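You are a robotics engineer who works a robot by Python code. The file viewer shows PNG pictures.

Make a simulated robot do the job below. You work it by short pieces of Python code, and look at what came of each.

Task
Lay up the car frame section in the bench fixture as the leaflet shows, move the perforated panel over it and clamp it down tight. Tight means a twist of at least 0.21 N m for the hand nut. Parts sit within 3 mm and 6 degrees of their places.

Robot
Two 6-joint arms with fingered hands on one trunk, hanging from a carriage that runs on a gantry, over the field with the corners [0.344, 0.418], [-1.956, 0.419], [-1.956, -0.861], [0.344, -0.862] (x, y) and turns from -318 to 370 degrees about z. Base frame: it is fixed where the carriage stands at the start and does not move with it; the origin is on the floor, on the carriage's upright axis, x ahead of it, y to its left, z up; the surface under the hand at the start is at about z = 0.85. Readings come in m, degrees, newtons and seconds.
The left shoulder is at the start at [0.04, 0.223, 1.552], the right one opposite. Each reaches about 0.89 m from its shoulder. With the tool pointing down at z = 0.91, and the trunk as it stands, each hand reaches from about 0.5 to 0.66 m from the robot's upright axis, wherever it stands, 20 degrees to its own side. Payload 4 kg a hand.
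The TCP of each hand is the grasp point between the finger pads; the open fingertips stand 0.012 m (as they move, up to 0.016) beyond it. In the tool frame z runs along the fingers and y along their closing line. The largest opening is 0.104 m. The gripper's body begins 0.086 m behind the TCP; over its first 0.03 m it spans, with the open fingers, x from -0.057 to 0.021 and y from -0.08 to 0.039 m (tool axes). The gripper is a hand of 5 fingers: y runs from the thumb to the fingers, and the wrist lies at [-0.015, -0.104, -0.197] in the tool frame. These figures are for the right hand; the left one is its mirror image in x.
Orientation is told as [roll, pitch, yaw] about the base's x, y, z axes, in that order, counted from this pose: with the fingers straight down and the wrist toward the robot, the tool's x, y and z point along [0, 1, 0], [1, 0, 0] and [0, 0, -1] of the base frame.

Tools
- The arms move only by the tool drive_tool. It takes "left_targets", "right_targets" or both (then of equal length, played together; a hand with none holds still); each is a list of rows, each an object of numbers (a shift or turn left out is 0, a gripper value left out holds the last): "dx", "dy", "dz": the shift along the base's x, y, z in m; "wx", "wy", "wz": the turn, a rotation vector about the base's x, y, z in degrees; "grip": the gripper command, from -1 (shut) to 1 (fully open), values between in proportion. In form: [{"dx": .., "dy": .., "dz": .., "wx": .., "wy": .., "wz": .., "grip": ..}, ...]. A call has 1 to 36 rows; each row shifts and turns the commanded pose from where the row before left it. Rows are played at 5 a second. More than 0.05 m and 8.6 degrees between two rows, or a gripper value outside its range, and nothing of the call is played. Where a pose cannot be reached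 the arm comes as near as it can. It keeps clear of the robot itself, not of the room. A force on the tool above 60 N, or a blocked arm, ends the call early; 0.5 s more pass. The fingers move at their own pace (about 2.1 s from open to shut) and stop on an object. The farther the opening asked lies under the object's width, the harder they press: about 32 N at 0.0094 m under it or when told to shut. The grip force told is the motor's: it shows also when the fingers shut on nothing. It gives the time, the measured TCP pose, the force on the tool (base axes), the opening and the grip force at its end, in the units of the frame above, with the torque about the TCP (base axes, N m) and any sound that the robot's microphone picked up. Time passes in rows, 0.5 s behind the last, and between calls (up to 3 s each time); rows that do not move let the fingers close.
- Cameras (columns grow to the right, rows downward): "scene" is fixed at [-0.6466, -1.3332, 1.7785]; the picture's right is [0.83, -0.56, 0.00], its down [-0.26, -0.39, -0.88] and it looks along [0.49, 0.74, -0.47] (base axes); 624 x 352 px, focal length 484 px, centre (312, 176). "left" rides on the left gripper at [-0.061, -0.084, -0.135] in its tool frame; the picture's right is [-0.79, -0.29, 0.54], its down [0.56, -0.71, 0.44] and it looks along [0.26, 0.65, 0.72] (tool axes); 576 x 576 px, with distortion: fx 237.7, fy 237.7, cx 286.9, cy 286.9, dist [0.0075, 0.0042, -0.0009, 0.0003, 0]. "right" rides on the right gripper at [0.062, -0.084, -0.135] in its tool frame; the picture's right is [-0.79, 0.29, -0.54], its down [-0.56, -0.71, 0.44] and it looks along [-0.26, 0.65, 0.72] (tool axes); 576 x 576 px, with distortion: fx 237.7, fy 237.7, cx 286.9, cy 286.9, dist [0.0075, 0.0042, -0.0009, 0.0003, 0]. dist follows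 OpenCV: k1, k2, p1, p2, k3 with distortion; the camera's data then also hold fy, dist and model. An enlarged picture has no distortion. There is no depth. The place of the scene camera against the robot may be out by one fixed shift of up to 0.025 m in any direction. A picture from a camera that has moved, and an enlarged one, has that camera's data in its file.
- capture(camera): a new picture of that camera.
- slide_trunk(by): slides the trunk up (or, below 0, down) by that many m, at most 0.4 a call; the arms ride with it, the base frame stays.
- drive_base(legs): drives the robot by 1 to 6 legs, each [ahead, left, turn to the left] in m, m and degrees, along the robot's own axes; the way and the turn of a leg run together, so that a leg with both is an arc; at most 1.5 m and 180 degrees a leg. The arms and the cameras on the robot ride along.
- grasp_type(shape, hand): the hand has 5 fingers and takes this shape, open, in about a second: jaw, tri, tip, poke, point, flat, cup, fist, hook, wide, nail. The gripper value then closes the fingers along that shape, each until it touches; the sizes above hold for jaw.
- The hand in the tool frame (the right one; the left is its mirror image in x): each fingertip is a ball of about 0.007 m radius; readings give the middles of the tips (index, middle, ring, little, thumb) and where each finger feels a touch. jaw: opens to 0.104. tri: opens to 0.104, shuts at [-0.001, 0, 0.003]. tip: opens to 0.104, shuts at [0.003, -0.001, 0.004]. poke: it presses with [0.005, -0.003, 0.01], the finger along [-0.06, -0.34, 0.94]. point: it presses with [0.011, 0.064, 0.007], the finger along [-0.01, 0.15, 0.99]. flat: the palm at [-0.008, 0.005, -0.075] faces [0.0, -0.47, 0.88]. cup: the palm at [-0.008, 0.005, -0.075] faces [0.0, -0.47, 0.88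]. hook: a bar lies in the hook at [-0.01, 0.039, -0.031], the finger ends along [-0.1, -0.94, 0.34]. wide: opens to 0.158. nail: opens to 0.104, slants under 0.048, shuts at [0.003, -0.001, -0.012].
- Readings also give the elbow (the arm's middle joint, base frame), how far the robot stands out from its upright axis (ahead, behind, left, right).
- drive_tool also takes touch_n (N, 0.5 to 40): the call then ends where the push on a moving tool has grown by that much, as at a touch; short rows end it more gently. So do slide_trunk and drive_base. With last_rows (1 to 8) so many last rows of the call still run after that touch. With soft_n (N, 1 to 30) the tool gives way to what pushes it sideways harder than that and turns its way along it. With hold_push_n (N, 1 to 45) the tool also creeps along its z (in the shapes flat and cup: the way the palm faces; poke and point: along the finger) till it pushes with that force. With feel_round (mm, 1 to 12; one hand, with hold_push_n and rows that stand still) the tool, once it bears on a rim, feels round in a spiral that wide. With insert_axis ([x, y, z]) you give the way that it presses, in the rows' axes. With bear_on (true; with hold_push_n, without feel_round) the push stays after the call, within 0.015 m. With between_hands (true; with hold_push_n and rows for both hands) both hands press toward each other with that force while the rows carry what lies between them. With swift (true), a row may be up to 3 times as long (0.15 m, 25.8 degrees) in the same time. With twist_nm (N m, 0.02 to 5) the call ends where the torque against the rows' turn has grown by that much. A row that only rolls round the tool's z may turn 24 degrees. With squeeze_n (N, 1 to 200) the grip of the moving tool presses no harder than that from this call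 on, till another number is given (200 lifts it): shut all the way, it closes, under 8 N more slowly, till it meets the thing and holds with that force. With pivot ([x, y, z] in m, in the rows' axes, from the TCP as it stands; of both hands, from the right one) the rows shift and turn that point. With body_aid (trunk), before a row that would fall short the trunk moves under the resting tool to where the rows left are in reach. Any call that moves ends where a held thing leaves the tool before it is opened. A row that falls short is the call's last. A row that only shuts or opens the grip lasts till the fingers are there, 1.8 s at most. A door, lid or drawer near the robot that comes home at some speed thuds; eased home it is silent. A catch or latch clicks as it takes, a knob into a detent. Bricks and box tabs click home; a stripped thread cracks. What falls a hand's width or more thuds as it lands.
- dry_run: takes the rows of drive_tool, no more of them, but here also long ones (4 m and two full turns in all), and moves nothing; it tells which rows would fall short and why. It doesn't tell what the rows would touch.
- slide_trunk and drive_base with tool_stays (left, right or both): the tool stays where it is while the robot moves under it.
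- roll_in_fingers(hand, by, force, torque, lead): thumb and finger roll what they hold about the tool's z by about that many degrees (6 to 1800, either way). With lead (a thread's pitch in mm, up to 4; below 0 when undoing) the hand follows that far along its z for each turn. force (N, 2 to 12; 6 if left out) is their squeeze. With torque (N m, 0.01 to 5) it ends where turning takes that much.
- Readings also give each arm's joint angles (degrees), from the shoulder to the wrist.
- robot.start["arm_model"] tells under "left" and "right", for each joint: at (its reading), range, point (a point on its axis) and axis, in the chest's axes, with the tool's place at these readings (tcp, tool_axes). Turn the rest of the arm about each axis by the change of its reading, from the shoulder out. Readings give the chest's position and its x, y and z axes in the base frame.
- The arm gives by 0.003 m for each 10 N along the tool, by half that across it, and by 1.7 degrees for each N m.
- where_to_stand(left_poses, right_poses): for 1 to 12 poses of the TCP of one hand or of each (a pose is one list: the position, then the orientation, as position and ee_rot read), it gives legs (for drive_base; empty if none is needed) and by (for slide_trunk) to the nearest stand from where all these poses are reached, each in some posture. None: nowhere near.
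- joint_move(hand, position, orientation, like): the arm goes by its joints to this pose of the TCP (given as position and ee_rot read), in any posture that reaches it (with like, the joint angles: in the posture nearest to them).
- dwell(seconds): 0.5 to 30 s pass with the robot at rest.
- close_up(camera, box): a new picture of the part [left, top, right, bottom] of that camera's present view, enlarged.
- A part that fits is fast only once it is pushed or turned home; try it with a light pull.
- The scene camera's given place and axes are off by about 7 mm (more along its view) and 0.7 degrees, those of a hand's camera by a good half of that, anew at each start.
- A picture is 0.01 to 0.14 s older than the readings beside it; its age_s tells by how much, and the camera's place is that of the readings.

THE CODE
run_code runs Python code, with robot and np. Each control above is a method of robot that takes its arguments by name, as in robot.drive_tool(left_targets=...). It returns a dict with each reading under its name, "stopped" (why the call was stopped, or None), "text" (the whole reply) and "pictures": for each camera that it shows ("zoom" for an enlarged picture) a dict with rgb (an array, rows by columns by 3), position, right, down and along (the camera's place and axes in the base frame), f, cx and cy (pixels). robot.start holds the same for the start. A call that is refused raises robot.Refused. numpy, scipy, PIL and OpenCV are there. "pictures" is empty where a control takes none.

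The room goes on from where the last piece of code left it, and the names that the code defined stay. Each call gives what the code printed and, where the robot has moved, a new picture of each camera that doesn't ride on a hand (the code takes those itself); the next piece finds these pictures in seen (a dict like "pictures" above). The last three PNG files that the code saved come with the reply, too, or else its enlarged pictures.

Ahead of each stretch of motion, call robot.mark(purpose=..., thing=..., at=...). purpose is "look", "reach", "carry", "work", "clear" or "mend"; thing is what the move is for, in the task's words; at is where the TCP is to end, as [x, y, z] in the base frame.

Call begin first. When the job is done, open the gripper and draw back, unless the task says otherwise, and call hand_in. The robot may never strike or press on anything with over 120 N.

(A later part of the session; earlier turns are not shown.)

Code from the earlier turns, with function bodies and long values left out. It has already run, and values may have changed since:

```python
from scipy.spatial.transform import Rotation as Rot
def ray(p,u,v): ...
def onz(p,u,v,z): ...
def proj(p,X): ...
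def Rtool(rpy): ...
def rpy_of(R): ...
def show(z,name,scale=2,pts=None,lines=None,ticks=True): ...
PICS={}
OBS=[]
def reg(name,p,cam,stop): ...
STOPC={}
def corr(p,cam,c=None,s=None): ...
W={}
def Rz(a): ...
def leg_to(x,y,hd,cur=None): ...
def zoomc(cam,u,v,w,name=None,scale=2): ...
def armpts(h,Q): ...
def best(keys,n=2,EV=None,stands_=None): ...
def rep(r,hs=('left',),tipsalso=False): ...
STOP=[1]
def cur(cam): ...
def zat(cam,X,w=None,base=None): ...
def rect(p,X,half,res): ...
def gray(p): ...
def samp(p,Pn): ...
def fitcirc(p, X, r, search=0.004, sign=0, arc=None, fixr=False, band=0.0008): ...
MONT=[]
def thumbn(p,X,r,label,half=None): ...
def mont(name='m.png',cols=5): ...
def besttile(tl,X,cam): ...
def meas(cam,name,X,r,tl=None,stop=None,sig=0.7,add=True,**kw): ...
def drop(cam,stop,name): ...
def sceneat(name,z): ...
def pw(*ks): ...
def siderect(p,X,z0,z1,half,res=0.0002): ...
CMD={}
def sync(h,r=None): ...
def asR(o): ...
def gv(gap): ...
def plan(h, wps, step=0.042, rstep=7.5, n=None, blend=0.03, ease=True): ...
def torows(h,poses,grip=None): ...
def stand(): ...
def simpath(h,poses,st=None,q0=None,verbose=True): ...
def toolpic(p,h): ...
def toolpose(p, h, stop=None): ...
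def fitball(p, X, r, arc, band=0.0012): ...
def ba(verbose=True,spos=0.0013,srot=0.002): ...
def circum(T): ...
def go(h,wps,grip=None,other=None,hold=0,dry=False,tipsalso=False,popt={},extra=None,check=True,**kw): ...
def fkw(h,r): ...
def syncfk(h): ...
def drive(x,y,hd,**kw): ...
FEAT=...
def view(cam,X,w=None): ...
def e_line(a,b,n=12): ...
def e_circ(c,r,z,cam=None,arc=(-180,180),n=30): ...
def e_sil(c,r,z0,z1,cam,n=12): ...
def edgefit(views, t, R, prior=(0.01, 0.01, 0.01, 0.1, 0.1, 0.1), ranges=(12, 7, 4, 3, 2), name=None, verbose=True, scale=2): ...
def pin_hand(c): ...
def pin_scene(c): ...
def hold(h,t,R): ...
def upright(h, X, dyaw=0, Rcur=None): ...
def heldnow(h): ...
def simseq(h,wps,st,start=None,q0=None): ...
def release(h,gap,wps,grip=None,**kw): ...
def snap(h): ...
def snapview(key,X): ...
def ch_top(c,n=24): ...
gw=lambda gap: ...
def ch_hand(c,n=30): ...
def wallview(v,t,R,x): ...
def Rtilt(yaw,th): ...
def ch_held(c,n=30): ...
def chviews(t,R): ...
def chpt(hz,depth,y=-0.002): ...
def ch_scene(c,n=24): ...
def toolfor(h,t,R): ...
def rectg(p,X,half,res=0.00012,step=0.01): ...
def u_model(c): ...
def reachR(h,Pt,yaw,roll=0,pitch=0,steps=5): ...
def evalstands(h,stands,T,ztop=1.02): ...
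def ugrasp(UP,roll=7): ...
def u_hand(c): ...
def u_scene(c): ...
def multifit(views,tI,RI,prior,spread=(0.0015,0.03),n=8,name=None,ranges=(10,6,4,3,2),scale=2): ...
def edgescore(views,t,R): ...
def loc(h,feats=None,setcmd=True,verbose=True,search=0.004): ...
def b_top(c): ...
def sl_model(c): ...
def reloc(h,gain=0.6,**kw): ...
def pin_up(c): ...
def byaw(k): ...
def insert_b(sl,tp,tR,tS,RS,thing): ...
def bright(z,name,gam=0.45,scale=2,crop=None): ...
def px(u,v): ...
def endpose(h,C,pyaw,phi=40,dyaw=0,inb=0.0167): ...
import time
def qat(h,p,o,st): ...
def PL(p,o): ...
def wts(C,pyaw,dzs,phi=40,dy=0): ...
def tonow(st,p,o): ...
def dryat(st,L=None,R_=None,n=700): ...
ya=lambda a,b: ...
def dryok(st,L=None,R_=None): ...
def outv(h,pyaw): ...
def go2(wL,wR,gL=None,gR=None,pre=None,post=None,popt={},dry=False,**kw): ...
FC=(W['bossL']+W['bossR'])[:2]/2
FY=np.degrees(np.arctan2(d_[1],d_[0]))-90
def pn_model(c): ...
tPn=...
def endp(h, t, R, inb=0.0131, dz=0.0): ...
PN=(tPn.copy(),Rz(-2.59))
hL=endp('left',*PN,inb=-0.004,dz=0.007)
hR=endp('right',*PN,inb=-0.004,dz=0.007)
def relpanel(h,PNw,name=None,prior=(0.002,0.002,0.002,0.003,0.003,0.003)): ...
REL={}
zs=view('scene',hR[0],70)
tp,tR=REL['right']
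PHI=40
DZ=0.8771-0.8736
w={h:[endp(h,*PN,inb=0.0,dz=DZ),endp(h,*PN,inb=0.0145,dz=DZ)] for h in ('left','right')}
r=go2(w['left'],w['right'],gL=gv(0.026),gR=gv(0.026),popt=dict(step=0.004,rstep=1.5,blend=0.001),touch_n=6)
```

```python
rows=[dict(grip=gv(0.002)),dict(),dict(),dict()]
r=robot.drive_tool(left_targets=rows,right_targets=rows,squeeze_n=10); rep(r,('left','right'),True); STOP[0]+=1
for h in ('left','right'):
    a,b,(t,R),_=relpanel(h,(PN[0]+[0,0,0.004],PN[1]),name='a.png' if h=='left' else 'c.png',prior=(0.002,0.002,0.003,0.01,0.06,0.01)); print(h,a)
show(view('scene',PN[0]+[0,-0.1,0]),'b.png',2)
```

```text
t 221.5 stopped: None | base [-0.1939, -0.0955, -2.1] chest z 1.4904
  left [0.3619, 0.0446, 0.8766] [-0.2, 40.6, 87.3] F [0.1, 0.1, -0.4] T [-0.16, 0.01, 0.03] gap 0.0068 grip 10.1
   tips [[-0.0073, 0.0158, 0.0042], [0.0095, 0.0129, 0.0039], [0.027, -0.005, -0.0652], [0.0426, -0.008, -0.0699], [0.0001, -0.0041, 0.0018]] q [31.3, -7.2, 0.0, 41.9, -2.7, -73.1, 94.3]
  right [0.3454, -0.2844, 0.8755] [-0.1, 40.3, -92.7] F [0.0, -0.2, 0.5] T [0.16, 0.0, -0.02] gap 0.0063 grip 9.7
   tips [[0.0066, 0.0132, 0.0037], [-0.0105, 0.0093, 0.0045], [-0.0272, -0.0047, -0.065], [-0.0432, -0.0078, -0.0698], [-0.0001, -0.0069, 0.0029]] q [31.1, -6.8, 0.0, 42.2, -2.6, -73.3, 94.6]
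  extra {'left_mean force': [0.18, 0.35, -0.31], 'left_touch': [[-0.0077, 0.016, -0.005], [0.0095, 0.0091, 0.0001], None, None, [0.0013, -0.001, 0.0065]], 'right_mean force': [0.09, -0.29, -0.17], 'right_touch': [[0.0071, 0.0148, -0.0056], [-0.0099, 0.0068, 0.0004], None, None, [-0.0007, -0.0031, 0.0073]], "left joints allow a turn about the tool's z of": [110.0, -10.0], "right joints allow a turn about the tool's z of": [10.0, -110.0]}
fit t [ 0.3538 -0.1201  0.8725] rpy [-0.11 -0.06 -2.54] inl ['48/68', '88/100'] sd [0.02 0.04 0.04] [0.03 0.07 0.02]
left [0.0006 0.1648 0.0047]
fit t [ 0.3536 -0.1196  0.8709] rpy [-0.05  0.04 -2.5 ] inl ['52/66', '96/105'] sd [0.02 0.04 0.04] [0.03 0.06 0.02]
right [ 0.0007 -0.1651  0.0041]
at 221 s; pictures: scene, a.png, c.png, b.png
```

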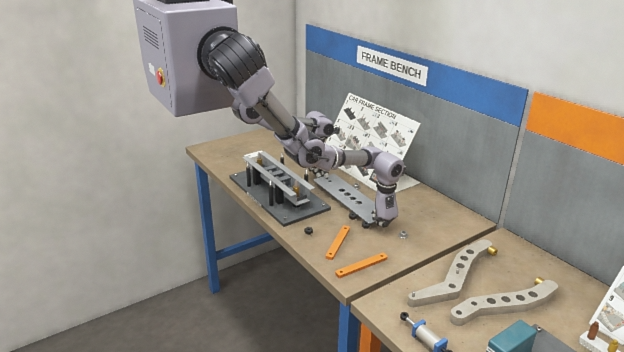

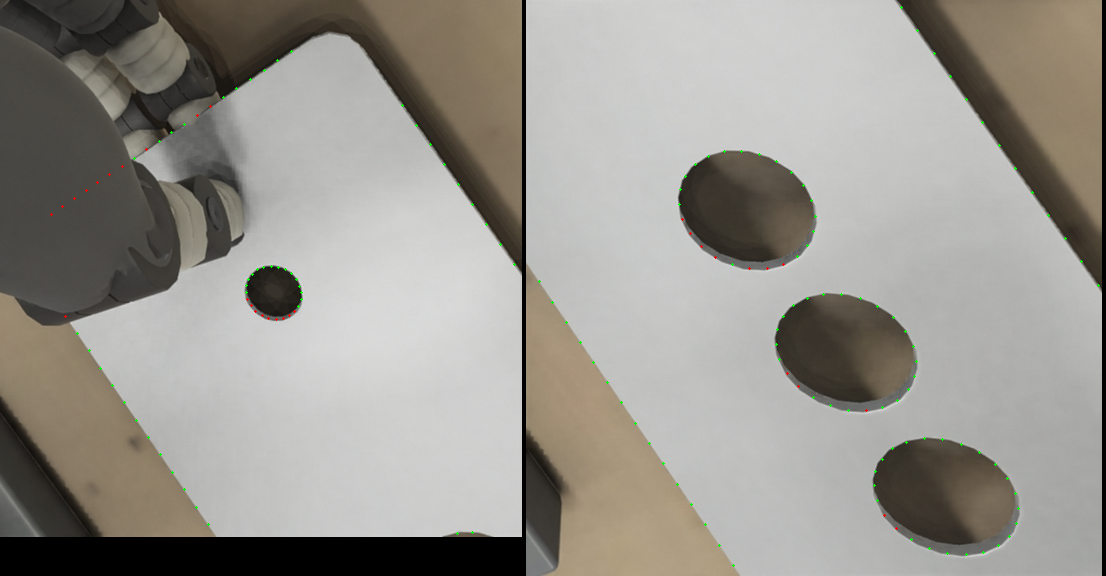

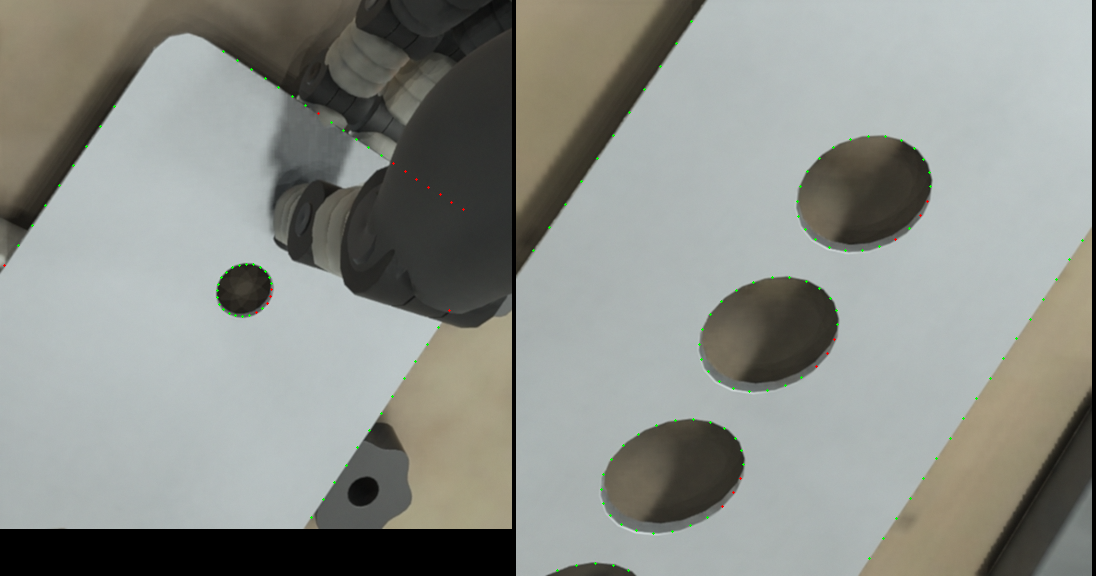

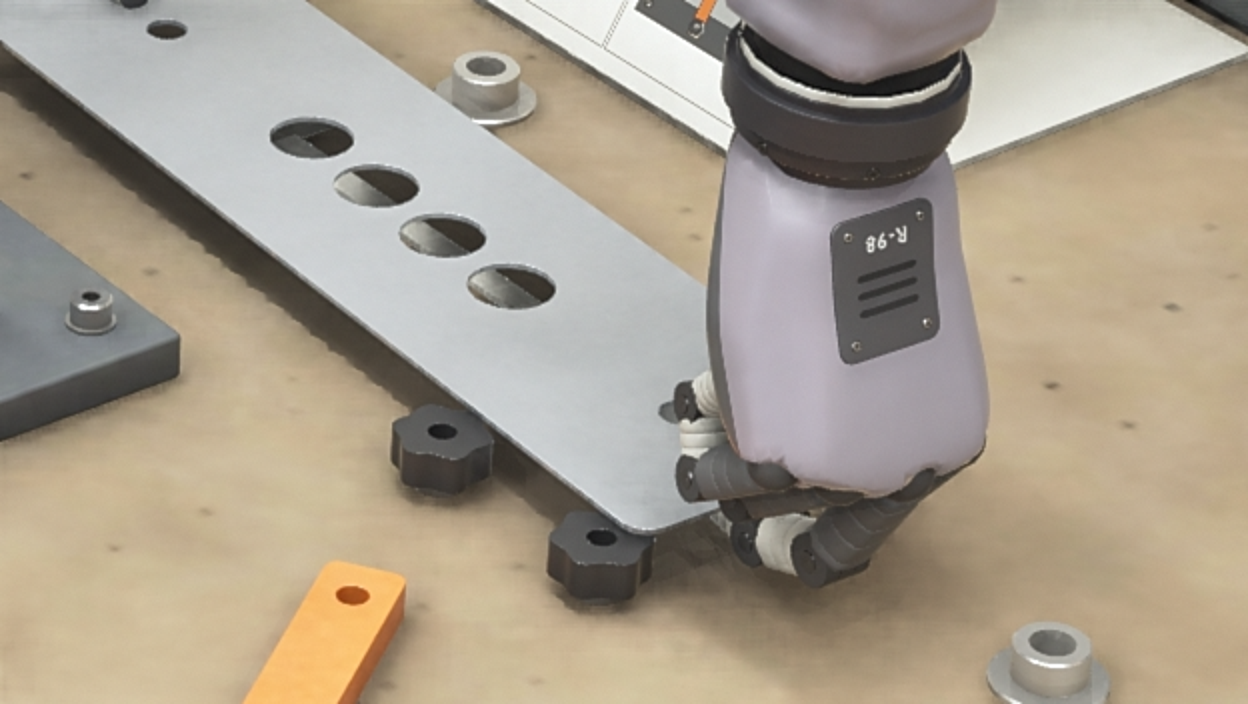

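```python
for k in ('pnL','pnR','pn1','pn4'): FEAT.pop(k,None)
cL,cR=CMD['left'][0].copy(),CMD['right'][0].copy()
robot.mark(purpose='carry',thing='perforated panel',at=[0.1585,-0.0875,0.95])
r=go2([(cL+[0,0,0.02],None)],[(cR+[0,0,0.02],None)],popt=dict(step=0.01),post=([{},{},{}],[{},{},{}]))
print(r['left_fingertips'],r['right_fingertips'])
for h in ('left','right'):
    a,b,(t,R),_=relpanel(h,(PN[0]+[0,0,0.02],PN[1]),prior=(0.002,0.002,0.003,0.01,0.06,0.01)); print(h,a)
show(view('scene',PN[0]+[0,-0.1,0]),'b.png',2)
```

```text
t 223.1 stopped: None | base [-0.1939, -0.0955, -2.1] chest z 1.4904
  left [0.3615, 0.0438, 0.8968] [0.0, 40.1, 87.5] F [-0.4, 0.9, -2.6] T [-0.16, 0.0, -0.01] gap 0.0067 grip 10.1
  right [0.3449, -0.2849, 0.8954] [-0.1, 40.3, -92.7] F [-0.8, -1.7, -3.0] T [0.18, 0.02, -0.01] gap 0.0063 grip 10.2
  extra {'left_mean force': [0.04, 0.68, -2.7], 'left_touch': [[-0.0071, 0.0162, -0.0056], [0.01, 0.0095, 0.0], None, None, [0.0011, -0.0005, 0.0075]], 'right_mean force': [0.07, -0.28, -2.36], 'right_touch': [[0.0072, 0.0148, -0.0057], [-0.0098, 0.007, -0.0002], None, None, [-0.001, -0.0045, 0.0069]], "left joints allow a turn about the tool's z of": [120.0, -20.0], "right joints allow a turn about the tool's z of": [20.0, -120.0]}
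[[-0.0073, 0.0158, 0.0042], [0.0095, 0.0129, 0.0039], [0.0273, -0.0052, -0.0662], [0.0428, -0.0078, -0.0698], [0.0001, -0.0041, 0.0018]] [[0.0066, 0.0132, 0.0037], [-0.0105, 0.0093, 0.0045], [-0.0267, -0.0042, -0.0651], [-0.0431, -0.0059, -0.0704], [-0.0001, -0.0069, 0.0029]]
fit t [ 0.3532 -0.1207  0.8928] rpy [-0.22 -0.14 -2.56] inl ['46/65', '83/98'] sd [0.03 0.04 0.04] [0.04 0.08 0.02]
left [0.0007 0.165  0.005 ]
fit t [ 0.3537 -0.1206  0.8916] rpy [ 0.02 -0.06 -2.67] inl ['55/66', '90/102'] sd [0.02 0.04 0.04] [0.04 0.06 0.02]
right [ 0.0006 -0.1652  0.0042]
at 223 s; pictures: scene, b.png
```

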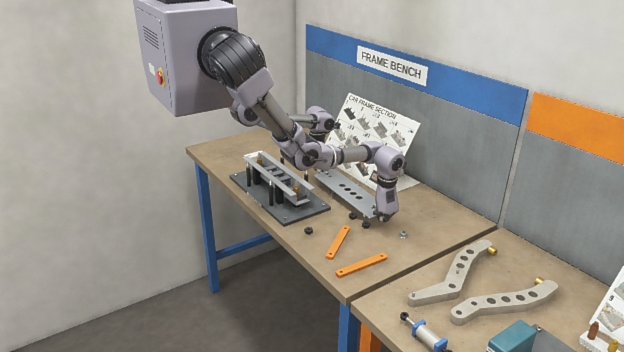

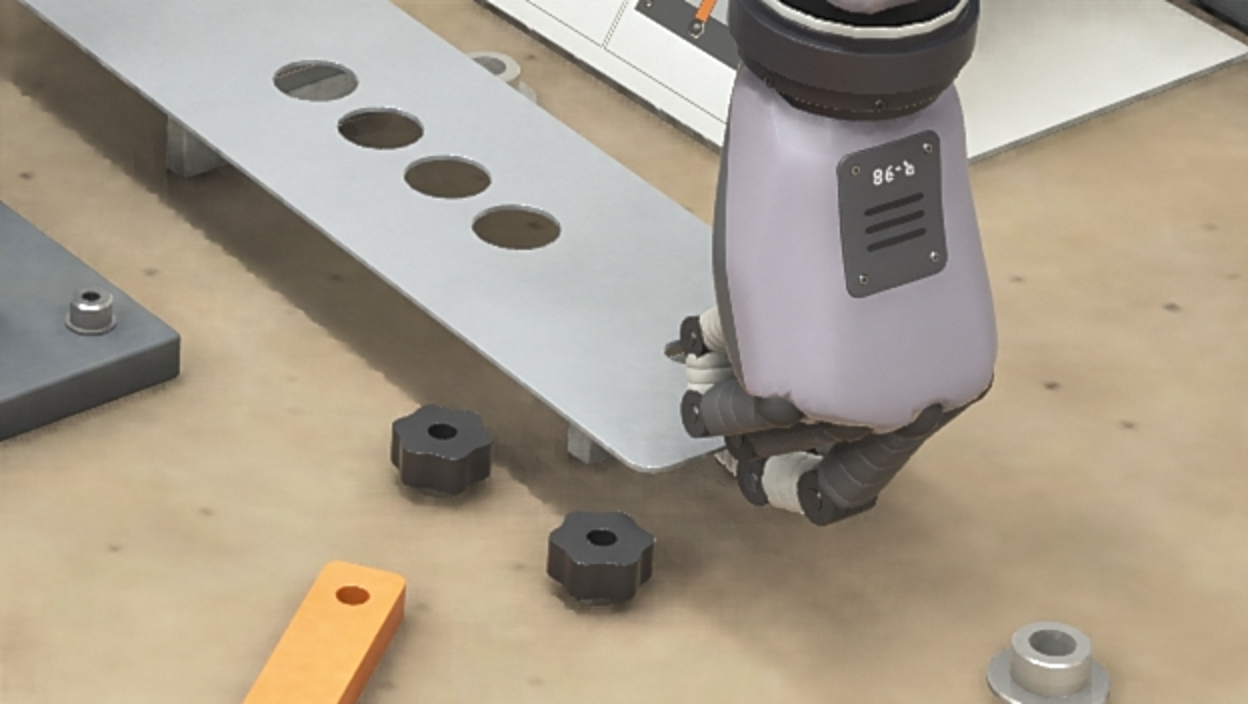

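```python
cL,cR=CMD['left'][0].copy(),CMD['right'][0].copy()
wl,wr=[(cL+[0.008,0,0.112],None)],[(cR+[0.008,0,0.112],None)]
go2(wl,wr,dry=True,popt=dict(step=0.025))
r=go2(wl,wr,popt=dict(step=0.025))
bx,by,hd=r['robot x, y, heading']; Pc=np.array([0.3535+0.008,-0.1207,0]); dh=FY+2.6
nb=np.array([*FC,0])-Rz(dh)@(Pc-[bx,by,0]); print(nb,hd+dh)
cmd0={h:[CMD[h][0].copy(),CMD[h][1].copy()] for h in ('left','right')}; st0=stand()
r=drive(nb[0],nb[1],hd+dh)
for h,n_ in (('left','a.png'),('right','c.png')): show(robot.capture(camera=h)['pictures'][h],n_,2)
```

```text
sim left: margin 1.5 sv 88 err 0.0 ymax 0.156 dq 5 q [  29.   -9.   70.   -5. -100.   93.]
sim right: margin 2.7 sv 91 err 0.0 ymax -0.192 dq 5 q [  28.   -8.   72.   -4. -100.   94.]
6 every row is in reach
left fingertips at the last pose, as now bent (base frame): [[0.377, 0.053, 0.997], [0.36, 0.053, 0.998], [0.344, 0.085, 1.063], [0.328, 0.087, 1.067], [0.369, 0.041, 1.01]]
right fingertips at the last pose, as now bent (base frame): [[0.361, -0.292, 0.997], [0.344, -0.289, 0.999], [0.326, -0.322, 1.061], [0.31, -0.322, 1.066], [0.355, -0.278, 1.011]]
t 224.7 stopped: None | base [-0.1939, -0.0955, -2.1] chest z 1.4904
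  left [0.3694, 0.0446, 1.0094] [0.0, 40.1, 87.5] F [-0.5, -1.3, -3.1] T [-0.21, 0.0, 0.01] gap 0.0067 grip 10.0
  right [0.3543, -0.285, 1.0079] [-0.1, 40.3, -92.7] F [1.0, 1.5, -2.5] T [0.19, 0.01, -0.03] gap 0.0063 grip 10.2
  extra {'left_touch': [[-0.0066, 0.0149, -0.0052], [0.0102, 0.0078, 0.0002], None, None, [0.0016, -0.0015, 0.0072]], 'right_touch': [[0.0067, 0.0137, -0.0059], [-0.0099, 0.007, 0.0002], None, None, [-0.0011, -0.004, 0.0065]], "left joints allow a turn about the tool's z of": [160.0, -50.0], "right joints allow a turn about the tool's z of": [50.0, -170.0]}
[-0.3975  0.0778  0.    ] 0.46822992600259283
t 226.8 stopped: None | base [-0.3931, 0.0721, -0.2] chest z 1.4895
  left [0.165, 0.2363, 1.0081] [0.0, 40.2, 89.6] F [1.4, -0.4, -1.9] T [-0.2, -0.05, -0.01] gap 0.0071 grip 10.0
  right [0.1615, -0.0952, 1.0065] [0.1, 40.0, -90.4] F [1.1, -0.1, -2.7] T [0.22, 0.03, -0.07] gap 0.0068 grip 9.4
  extra {'left_touch': [[-0.0069, 0.0154, -0.005], [0.0099, 0.0094, 0.0001], None, None, [0.0013, -0.0022, 0.0067]], 'right_touch': [[0.0075, 0.0139, -0.0059], [-0.01, 0.0069, -0.0003], None, None, [-0.0019, -0.0048, 0.0068]]}
at 227 s; pictures: scene, a.png, c.png
```

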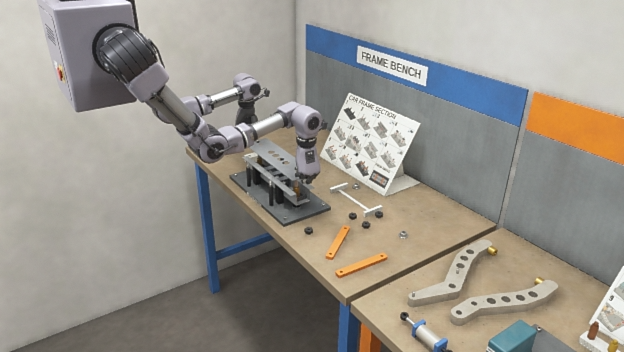

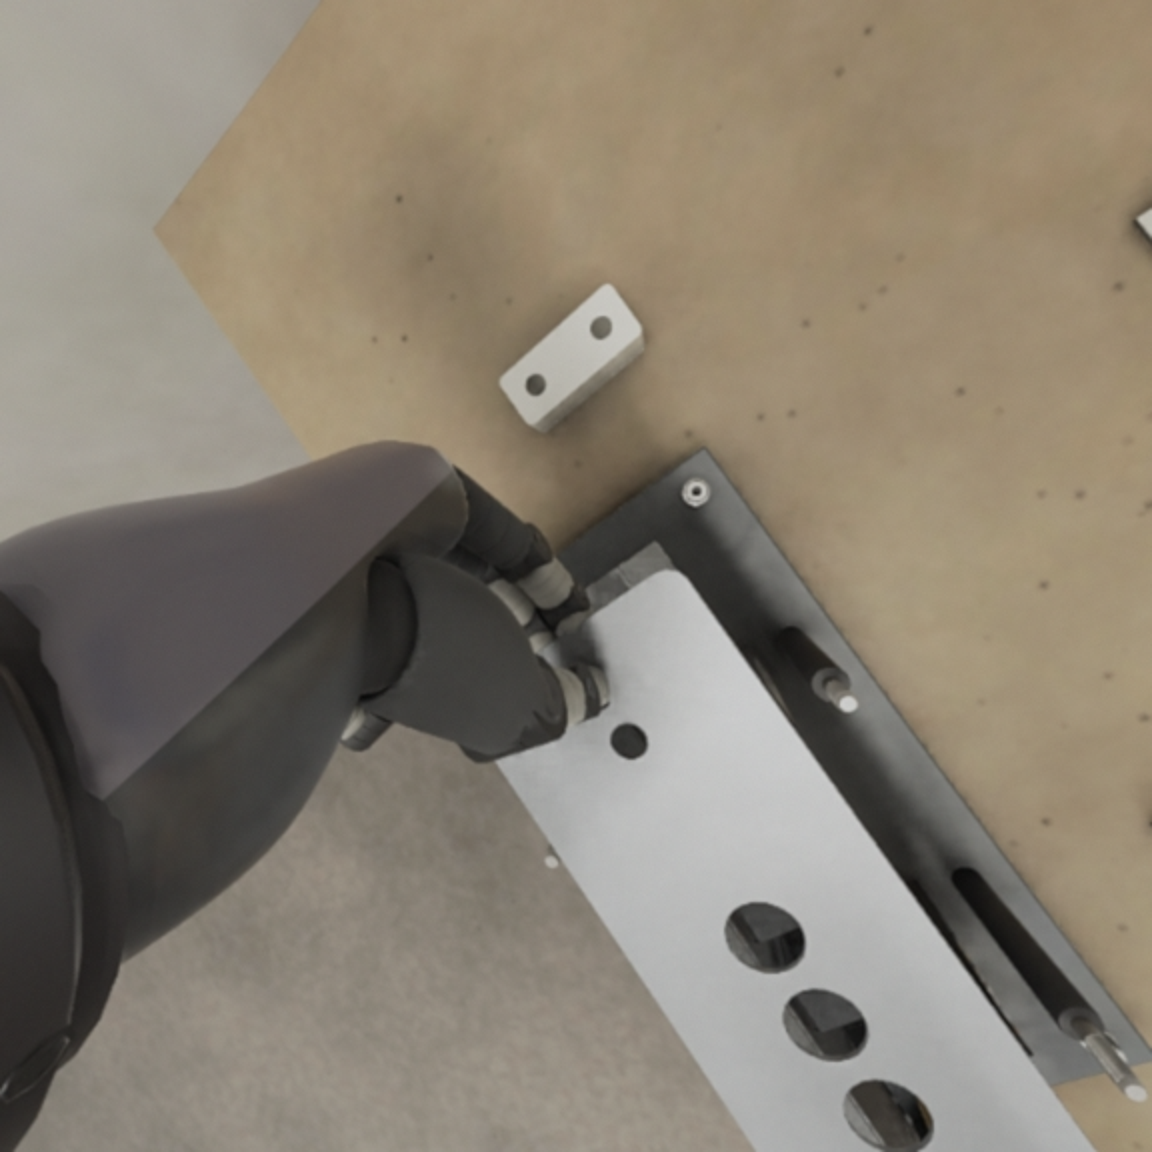

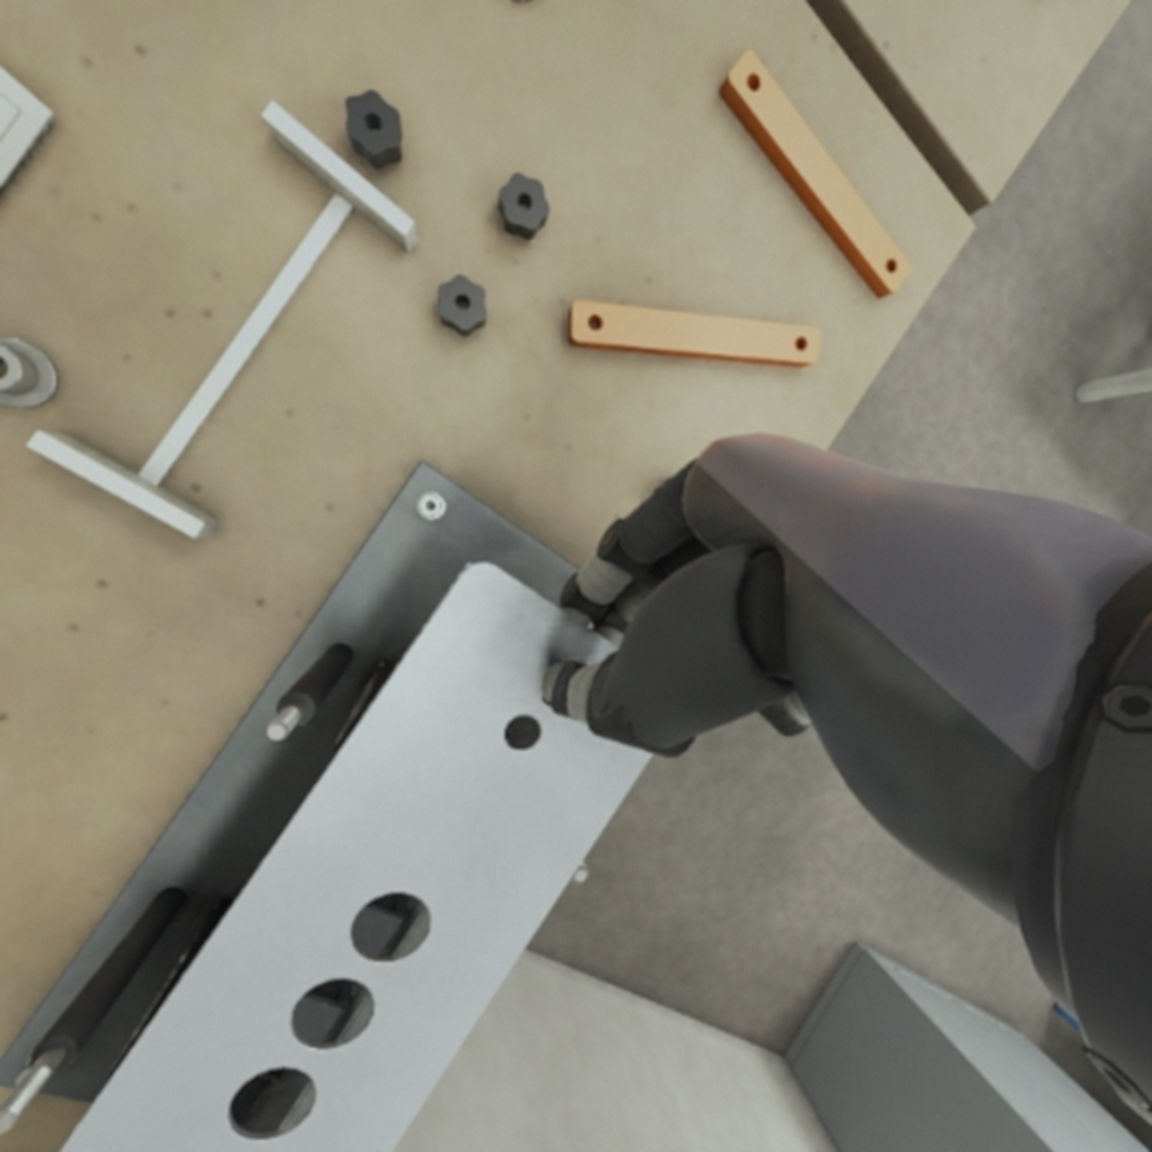

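```python
MONT.clear()
tl=loc('left',feats=['scFL','stFL','stFR','stNL','col1'],setcmd=False)
tr=loc('right',feats=['scFR','stFR','stFL','stNR','nut2','nut3','b1F','b1N','b2F','b2N'],setcmd=False); mont(cols=6)
guess=(np.array([0.163,0.0705,1.0035]),Rz(-0.6)); PF={}
for h in ('left','right'):
    a,b,(t,R),_=relpanel(h,guess,name='a.png' if h=='left' else 'c.png',prior=(0.003,0.003,0.003,0.01,0.03,0.01)); print(h,a); PF[h]=(t,R)
    sg=1 if h=='left' else -1; print('   hole',t+R@[0,sg*0.135,0],W['bossL' if sg>0 else 'bossR'])
```

```text
loc left [('scFL', 0.2), ('stFL', 0.1), ('stFR', 0.2), ('stNL', 0.1)] 
  corr [-1.7  0.3  0.6] [-0.03  0.07  0.06] tool [0.1644 0.2354 1.009 ] [-0.04 40.16 89.67] -cmd [-0.2 -0.5  0.8] [-0.02 -0.02  0.  ]
loc right [('scFR', 0.5), ('stFR', 0.2), ('stNR', 0.2), ('nut2', 0.1), ('nut3', 0.0), ('b1F', 0.2), ('b1N', 0.1), ('b2F', 0.2), ('b2N', 0.2)] 
  corr [ 0.7 -0.6  0.9] [-0.    0.07  0.04] tool [ 0.1622 -0.096   1.0082] [  0.02  40.   -90.44] -cmd [ 0.7 -0.7  1.8] [-0.04 -0.02 -0.05]
fit t [0.1628 0.0696 1.0047] rpy [-0.07  0.27 -0.35] inl ['48/65', '78/99'] sd [0.02 0.04 0.04] [0.04 0.07 0.02]
left [0.0006 0.1658 0.0045]
   hole [0.1636 0.2046 1.0046] [0.1585 0.2125 0.8943]
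fit t [0.1627 0.0699 1.0047] rpy [ 0.08  0.07 -0.41] inl ['53/66', '90/100'] sd [0.03 0.05 0.04] [0.03 0.07 0.02]
right [ 0.0007 -0.1659  0.0037]
   hole [ 0.1617 -0.0651  1.0046] [ 0.1584 -0.0575  0.8943]
at 227 s; pictures: m.png, a.png, c.png
```

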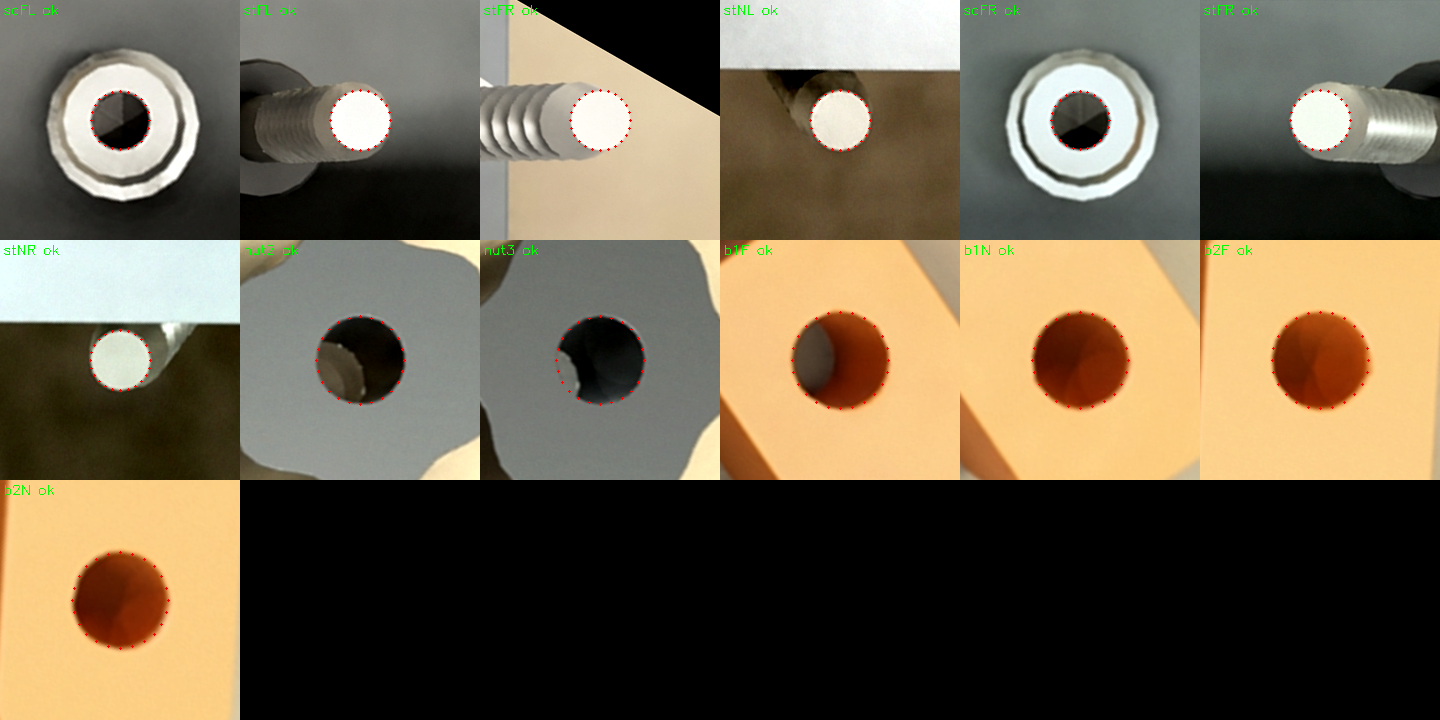

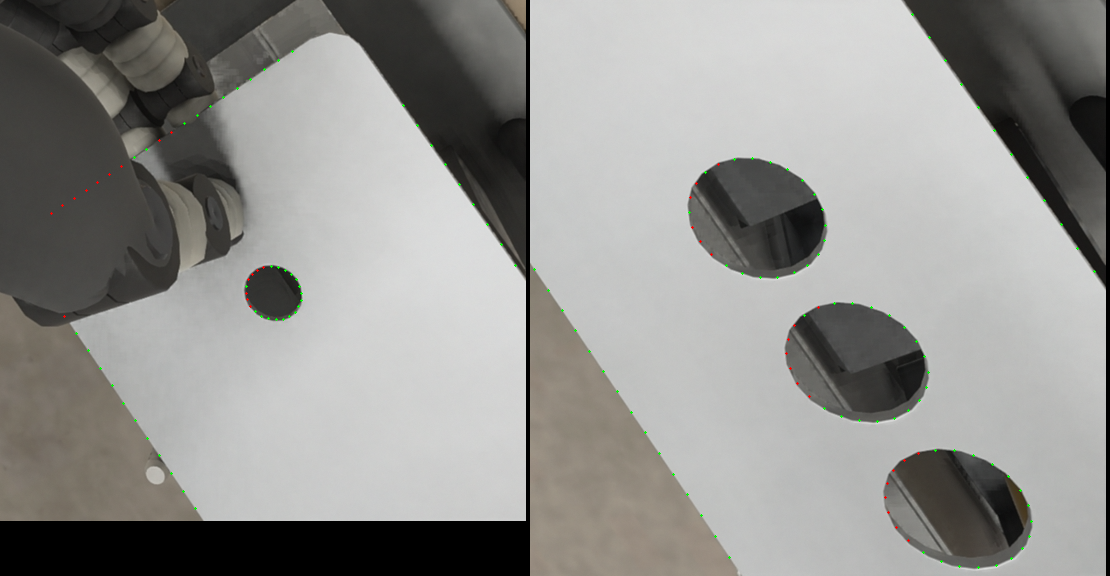

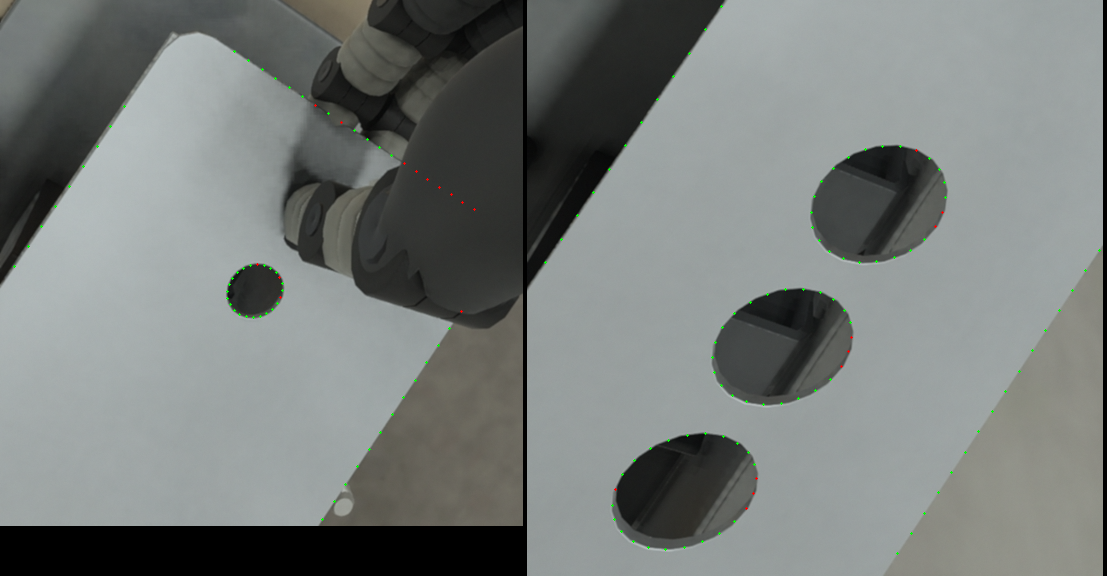

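```python
raw=corr(robot.capture(camera='right')['pictures']['right'],'right',None,STOPC[('right',STOP[0])])
X=onz(raw,*px(373,121),W['nut2'][2]); zz=view('right',X); C,rr,q=fitcirc(zz,X,0.0042,search=0.003,sign=1,band=0.0005); print('nut4',C,rr,q); W['nut4']=C; FEAT['nut4']=(0.0042,1)
pn='right_%s_nut4'%STOP[0]; reg(pn,zoomc('right',*proj(raw,C)[0],96),'right',STOP[0]); uv=proj(corr(PICS[pn]['p'],'right',None,STOPC[('right',STOP[0])]),C)[0]; OBS.append((pn,'nut4',uv[0],uv[1],0.7))
def rigid2(tc,yawc,tn,yawn):
    out=[]
    for h in ('left','right'):
        D=Rz(yawn-yawc); out.append((np.array(tn)+D@(CMD[h][0]-tc),D@CMD[h][1]))
    return out
tc=np.array([0.16265,0.06975,1.0046]); yc=-0.39
a1,b1=rigid2(tc,yc,[*FC,0.984],FY); a2,b2=rigid2(tc,yc,[*FC,0.970],FY)
robot.mark(purpose='carry',thing='perforated panel',at=(b2[0]-[0,0,0.025]).tolist())
r=go2([a1,a2],[b1,b2],popt=dict(step=0.006,blend=0.002),touch_n=8)
vl=view('left',[*W['bossL'][:2],0.97],96); vr=view('right',[*W['bossR'][:2],0.97],96); show(vl,'a.png',1); show(vr,'c.png',1)
MONT.clear()
tl=loc('left',feats=['scFL','stFL','stFR','stNL','col1'],setcmd=False)
tr=loc('right',feats=['scFR','stFR','stFL','stNR','nut2','nut3','b1F','b1N','b2F','b2N'],setcmd=False); MONT.clear()
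guess=(np.array([*FC,0.970]),Rz(0))
for h in ('left','right'):
    a,b,(t,R),_=relpanel(h,guess,prior=(0.003,0.003,0.003,0.01,0.03,0.01)); PF[h]=(t,R)
    sg=1 if h=='left' else -1; print('   hole',t+R@[0,sg*0.135,0],W['bossL' if sg>0 else 'bossR'])
```

```text
nut4 [ 0.3699 -0.2641  0.8681] 0.004339389451001934 0.02813004009038795
t 229.6 stopped: None | base [-0.3935, 0.0724, -0.2] chest z 1.4896
  left [0.1596, 0.2426, 0.9743] [0.0, 40.2, 89.6] F [0.5, -0.5, -3.0] T [-0.19, 0.02, 0.02] gap 0.0089 grip 10.0
  right [0.1588, -0.0872, 0.9736] [0.2, 40.0, -90.4] F [0.0, 1.2, -1.9] T [0.2, -0.04, -0.02] gap 0.0075 grip 10.1
  extra {'left_touch': [[-0.0072, 0.0144, -0.0064], [0.0099, 0.0075, -0.0002], None, None, [0.0015, -0.0025, 0.0067]], 'right_touch': [[0.007, 0.0139, -0.0058], [-0.0105, 0.007, 0.0005], None, None, [-0.0027, -0.0047, 0.0073]], "left joints allow a turn about the tool's z of": [150.0, -40.0], "right joints allow a turn about the tool's z of": [40.0, -150.0]}
loc left [('scFL', 0.3), ('stFL', 0.1), ('stNL', 0.1)] 
  corr [-0.1 -0.1  0.1] [0.02 0.02 0.06] tool [0.1596 0.2429 0.9745] [-0.02 40.19 89.64] -cmd [ 0.2 -0.7  0.9] [-0.    0.   -0.38]
loc right [('scFR', 0.4), ('stFR', 0.4), ('stNR', 0.3), ('nut2', 0.1), ('nut3', 0.3), ('b1F', 0.3), ('b1N', 0.1), ('b2N', 0.1)] 
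  corr [ 0.2 -1.6  0.4] [ 0.06  0.11 -0.05] tool [ 0.1595 -0.0883  0.9742] [  0.06  39.96 -90.41] -cmd [ 1.2 -0.7  2.4] [ 0.   -0.05 -0.37]
fit t [0.1586 0.0772 0.9707] rpy [-0.09  1.11 -0.02] inl ['46/65', '78/98'] sd [0.03 0.04 0.05] [0.04 0.07 0.02]
   hole [0.1587 0.2122 0.9705] [0.1585 0.2125 0.8943]
fit t [0.1589 0.0773 0.9708] rpy [-0.   -0.59 -0.05] inl ['41/66', '97/101'] sd [0.03 0.05 0.05] [0.04 0.07 0.02]
   hole [ 0.1588 -0.0577  0.9708] [ 0.1584 -0.0575  0.8943]
at 230 s; pictures: scene, a.png, c.png
```

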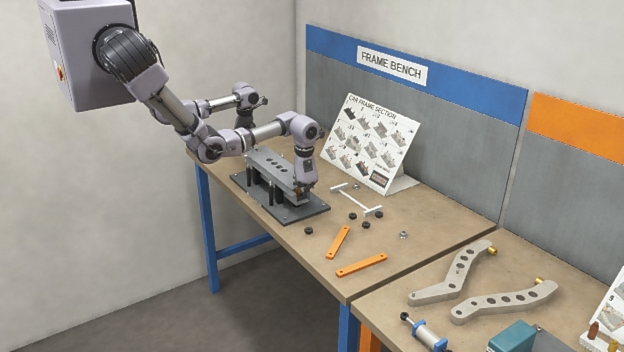

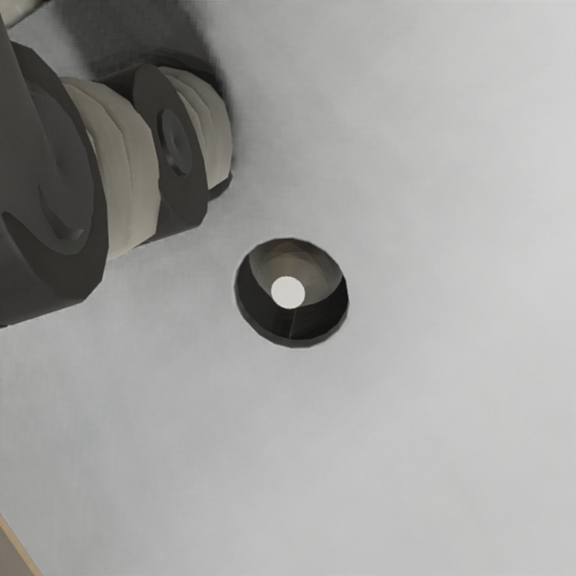

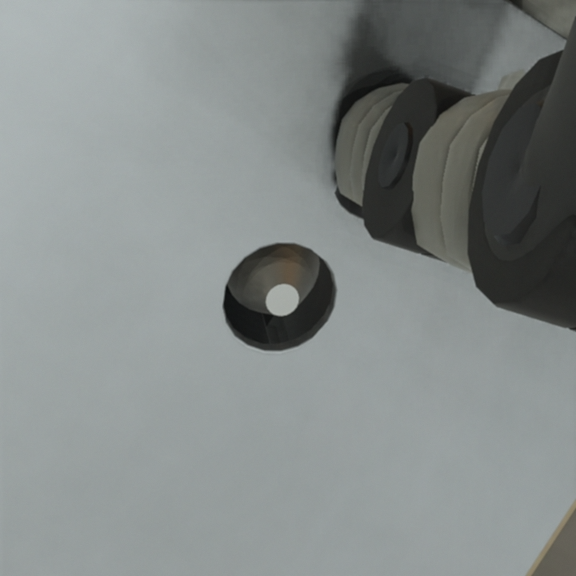

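```python
d=np.array([-0.0002,0.0002,-0.0264])
r=go2([(CMD['left'][0]+d,None)],[(CMD['right'][0]+d,None)],popt=dict(step=0.004),touch_n=9,post=([{},{}],[{},{}]))
MONT.clear()
tl=loc('left',feats=['scFL','stFL','stFR','stNL','col1'],setcmd=False)
tr=loc('right',feats=['scFR','stFR','stFL','stNR','nut2','nut3','b1F','b1N','b2F','b2N'],setcmd=False); MONT.clear()
guess=(np.array([*FC,0.9453]),Rz(0))
for h in ('left','right'):
    a,b,(t,R),_=relpanel(h,guess,prior=(0.003,0.003,0.003,0.01,0.03,0.01)); PF[h]=(t,R)
show(view('left',[*W['bossL'][:2],0.95],170),'a.png',1); show(view('right',[*W['bossR'][:2],0.95],170),'c.png',1); show(view('scene',[0.159,-0.02,0.93]),'b.png',2)
```

```text
t 231.7 stopped: None | base [-0.3935, 0.0724, -0.2] chest z 1.4896
  left [0.1605, 0.2439, 0.9489] [0.0, 40.2, 89.6] F [-0.1, -0.3, 0.0] T [-0.19, 0.02, 0.05] gap 0.009 grip 9.9
  right [0.1608, -0.0872, 0.9474] [0.2, 40.0, -90.4] F [-0.7, 1.3, 0.4] T [0.22, 0.01, -0.04] gap 0.0074 grip 9.6
  extra {'left_mean force': [-0.42, -1.02, -0.07], 'left_touch': [[-0.0073, 0.0147, -0.0057], [0.0096, 0.008, 0.0003], None, None, [0.0022, -0.0039, 0.0068]], 'right_mean force': [-1.36, 0.56, -1.06], 'right_touch': [[0.0069, 0.0132, -0.0059], [-0.0092, 0.0071, -0.0002], None, None, [-0.0034, -0.0057, 0.0073]], "left joints allow a turn about the tool's z of": [140.0, -40.0], "right joints allow a turn about the tool's z of": [30.0, -140.0]}
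loc left [('scFL', 0.3), ('stFL', 0.1), ('stNL', 0.2)] 
  corr [-1.3 -0.8  0.6] [-0.05  0.05 -0.03] tool [0.1594 0.2436 0.9495] [-0.14 40.22 89.64] -cmd [ 0.2 -0.3  2.2] [-0.12  0.04 -0.38]
loc right [('scFR', 0.6), ('stFR', 0.3), ('stNR', 0.1), ('nut2', 0.1), ('nut3', 0.2), ('b1F', 0.4), ('b1N', 0.2), ('b2N', 0.2)] 
  corr [-0.2 -0.7  1.5] [-0.05  0.14 -0.05] tool [ 0.1604 -0.0883  0.9492] [  0.05  40.04 -90.43] -cmd [ 2.3 -1.   3.8] [-0.01  0.02 -0.4 ]
fit t [0.1592 0.0775 0.946 ] rpy [-0.15  0.11  0.18] inl ['41/65', '84/99'] sd [0.02 0.04 0.04] [0.04 0.07 0.02]
fit t [0.1592 0.0775 0.9462] rpy [-0.03 -0.05  0.11] inl ['36/66', '96/101'] sd [0.03 0.06 0.06] [0.04 0.08 0.02]
at 232 s; pictures: scene, a.png, c.png, b.png
```

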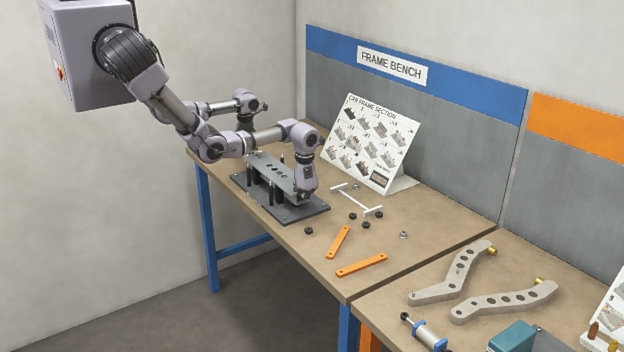

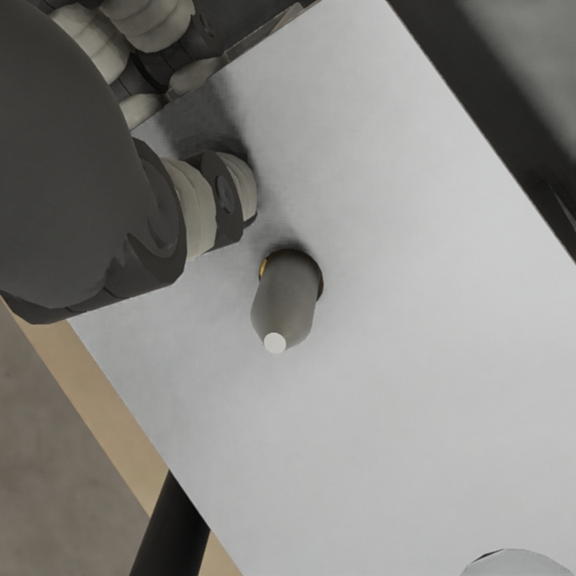

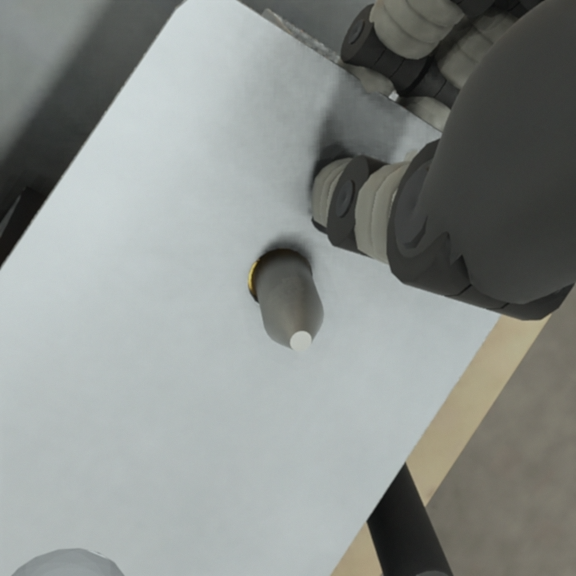

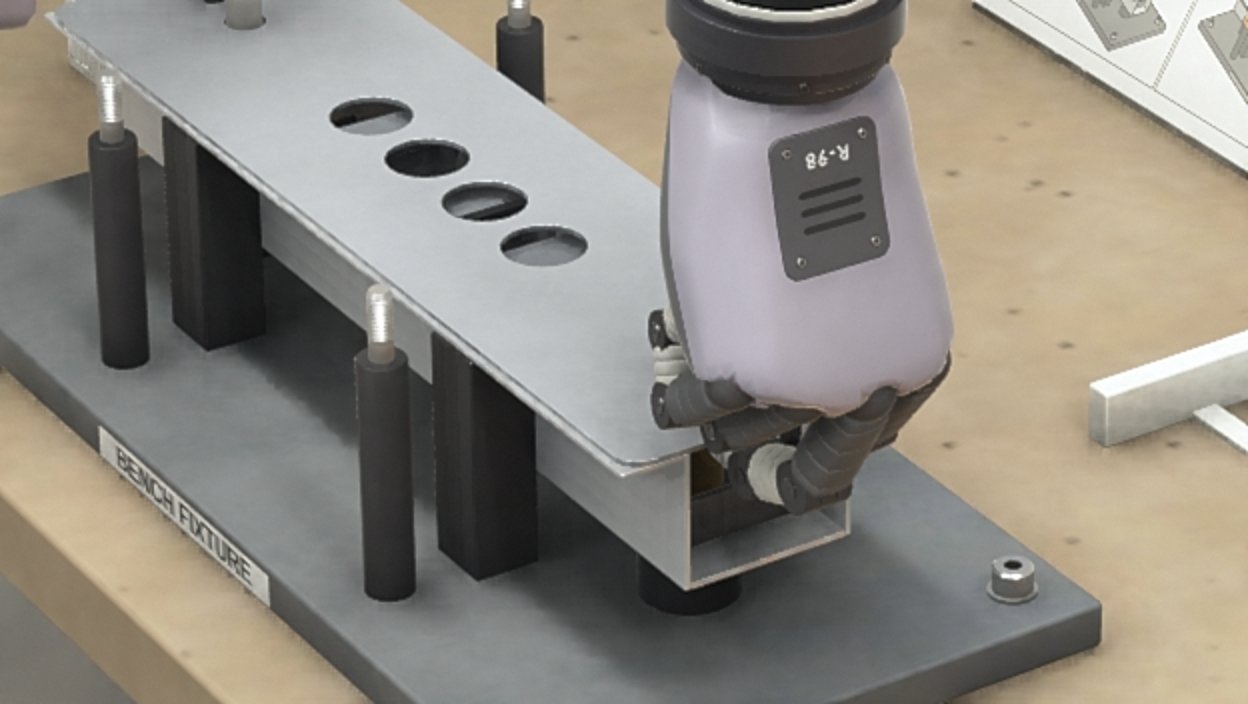

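```python
stands3=np.array([[x,y,hd,1.49] for x in np.arange(-0.48,-0.12,0.04) for y in np.arange(-0.32,0.33,0.04) for hd in (-30,-20,-10,0,10,20,30,40,50,60)])
bc1=(W['b1F']+W['b1N'])/2; bc2=(W['b2F']+W['b2N'])/2; by1=ya('b1F','b1N'); by2=ya('b2F','b2N')
def evalY(h,stands,T,ztop=1.01):
    out={}
    for k,(p,ys) in T.items():
        out[k]={y:evalstands(h,stands,{k:(p,[y])},ztop)[k] for y in ys}
    return out
pLp=np.array([0.1585,0.2125,0.957]); pRp=np.array([0.1584,-0.0575,0.957]); BLp=np.array([0.1585,0.1625,0.955]); BRp=np.array([0.1584,-0.0075,0.955])
YS=[-30,0,30,60,90,120]
T={'c1':(W['col1'],YS),'c2':(W['col2'],YS),'pL':(pLp,YS),'pR':(pRp,YS),'B1':(bc1,[by1+90,by1-90]),'B2':(bc2,[by2+90,by2-90]),'BL':(BLp,[90]),'BR':(BRp,[90]),
 'n1':(W['nut1'],YS),'n2':(W['nut2'],YS),'n3':(W['nut3'],YS),'n4':(W['nut4'],YS)}
for k in ('stNL','stFL','stFR','stNR'): T[k]=(W[k],YS)
t_=time.time(); ER=evalY('right',stands3,T); print(time.time()-t_)
YL=[30,0,-30,-60,-90]
T={'c1':(W['col1'],YL),'pL':(pLp,YL),'B1':(bc1,[by1-90]),'BL':(BLp,[-90]),'n1':(W['nut1'],YL),'n2':(W['nut2'],YL),'stNL':(W['stNL'],YL),'stFL':(W['stFL'],YL)}
EL=evalY('left',stands3,T); print(time.time()-t_)
```

```text
99.0385754108429
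144.95780181884766
at 232 s; pictures: none, as the robot has not moved
```

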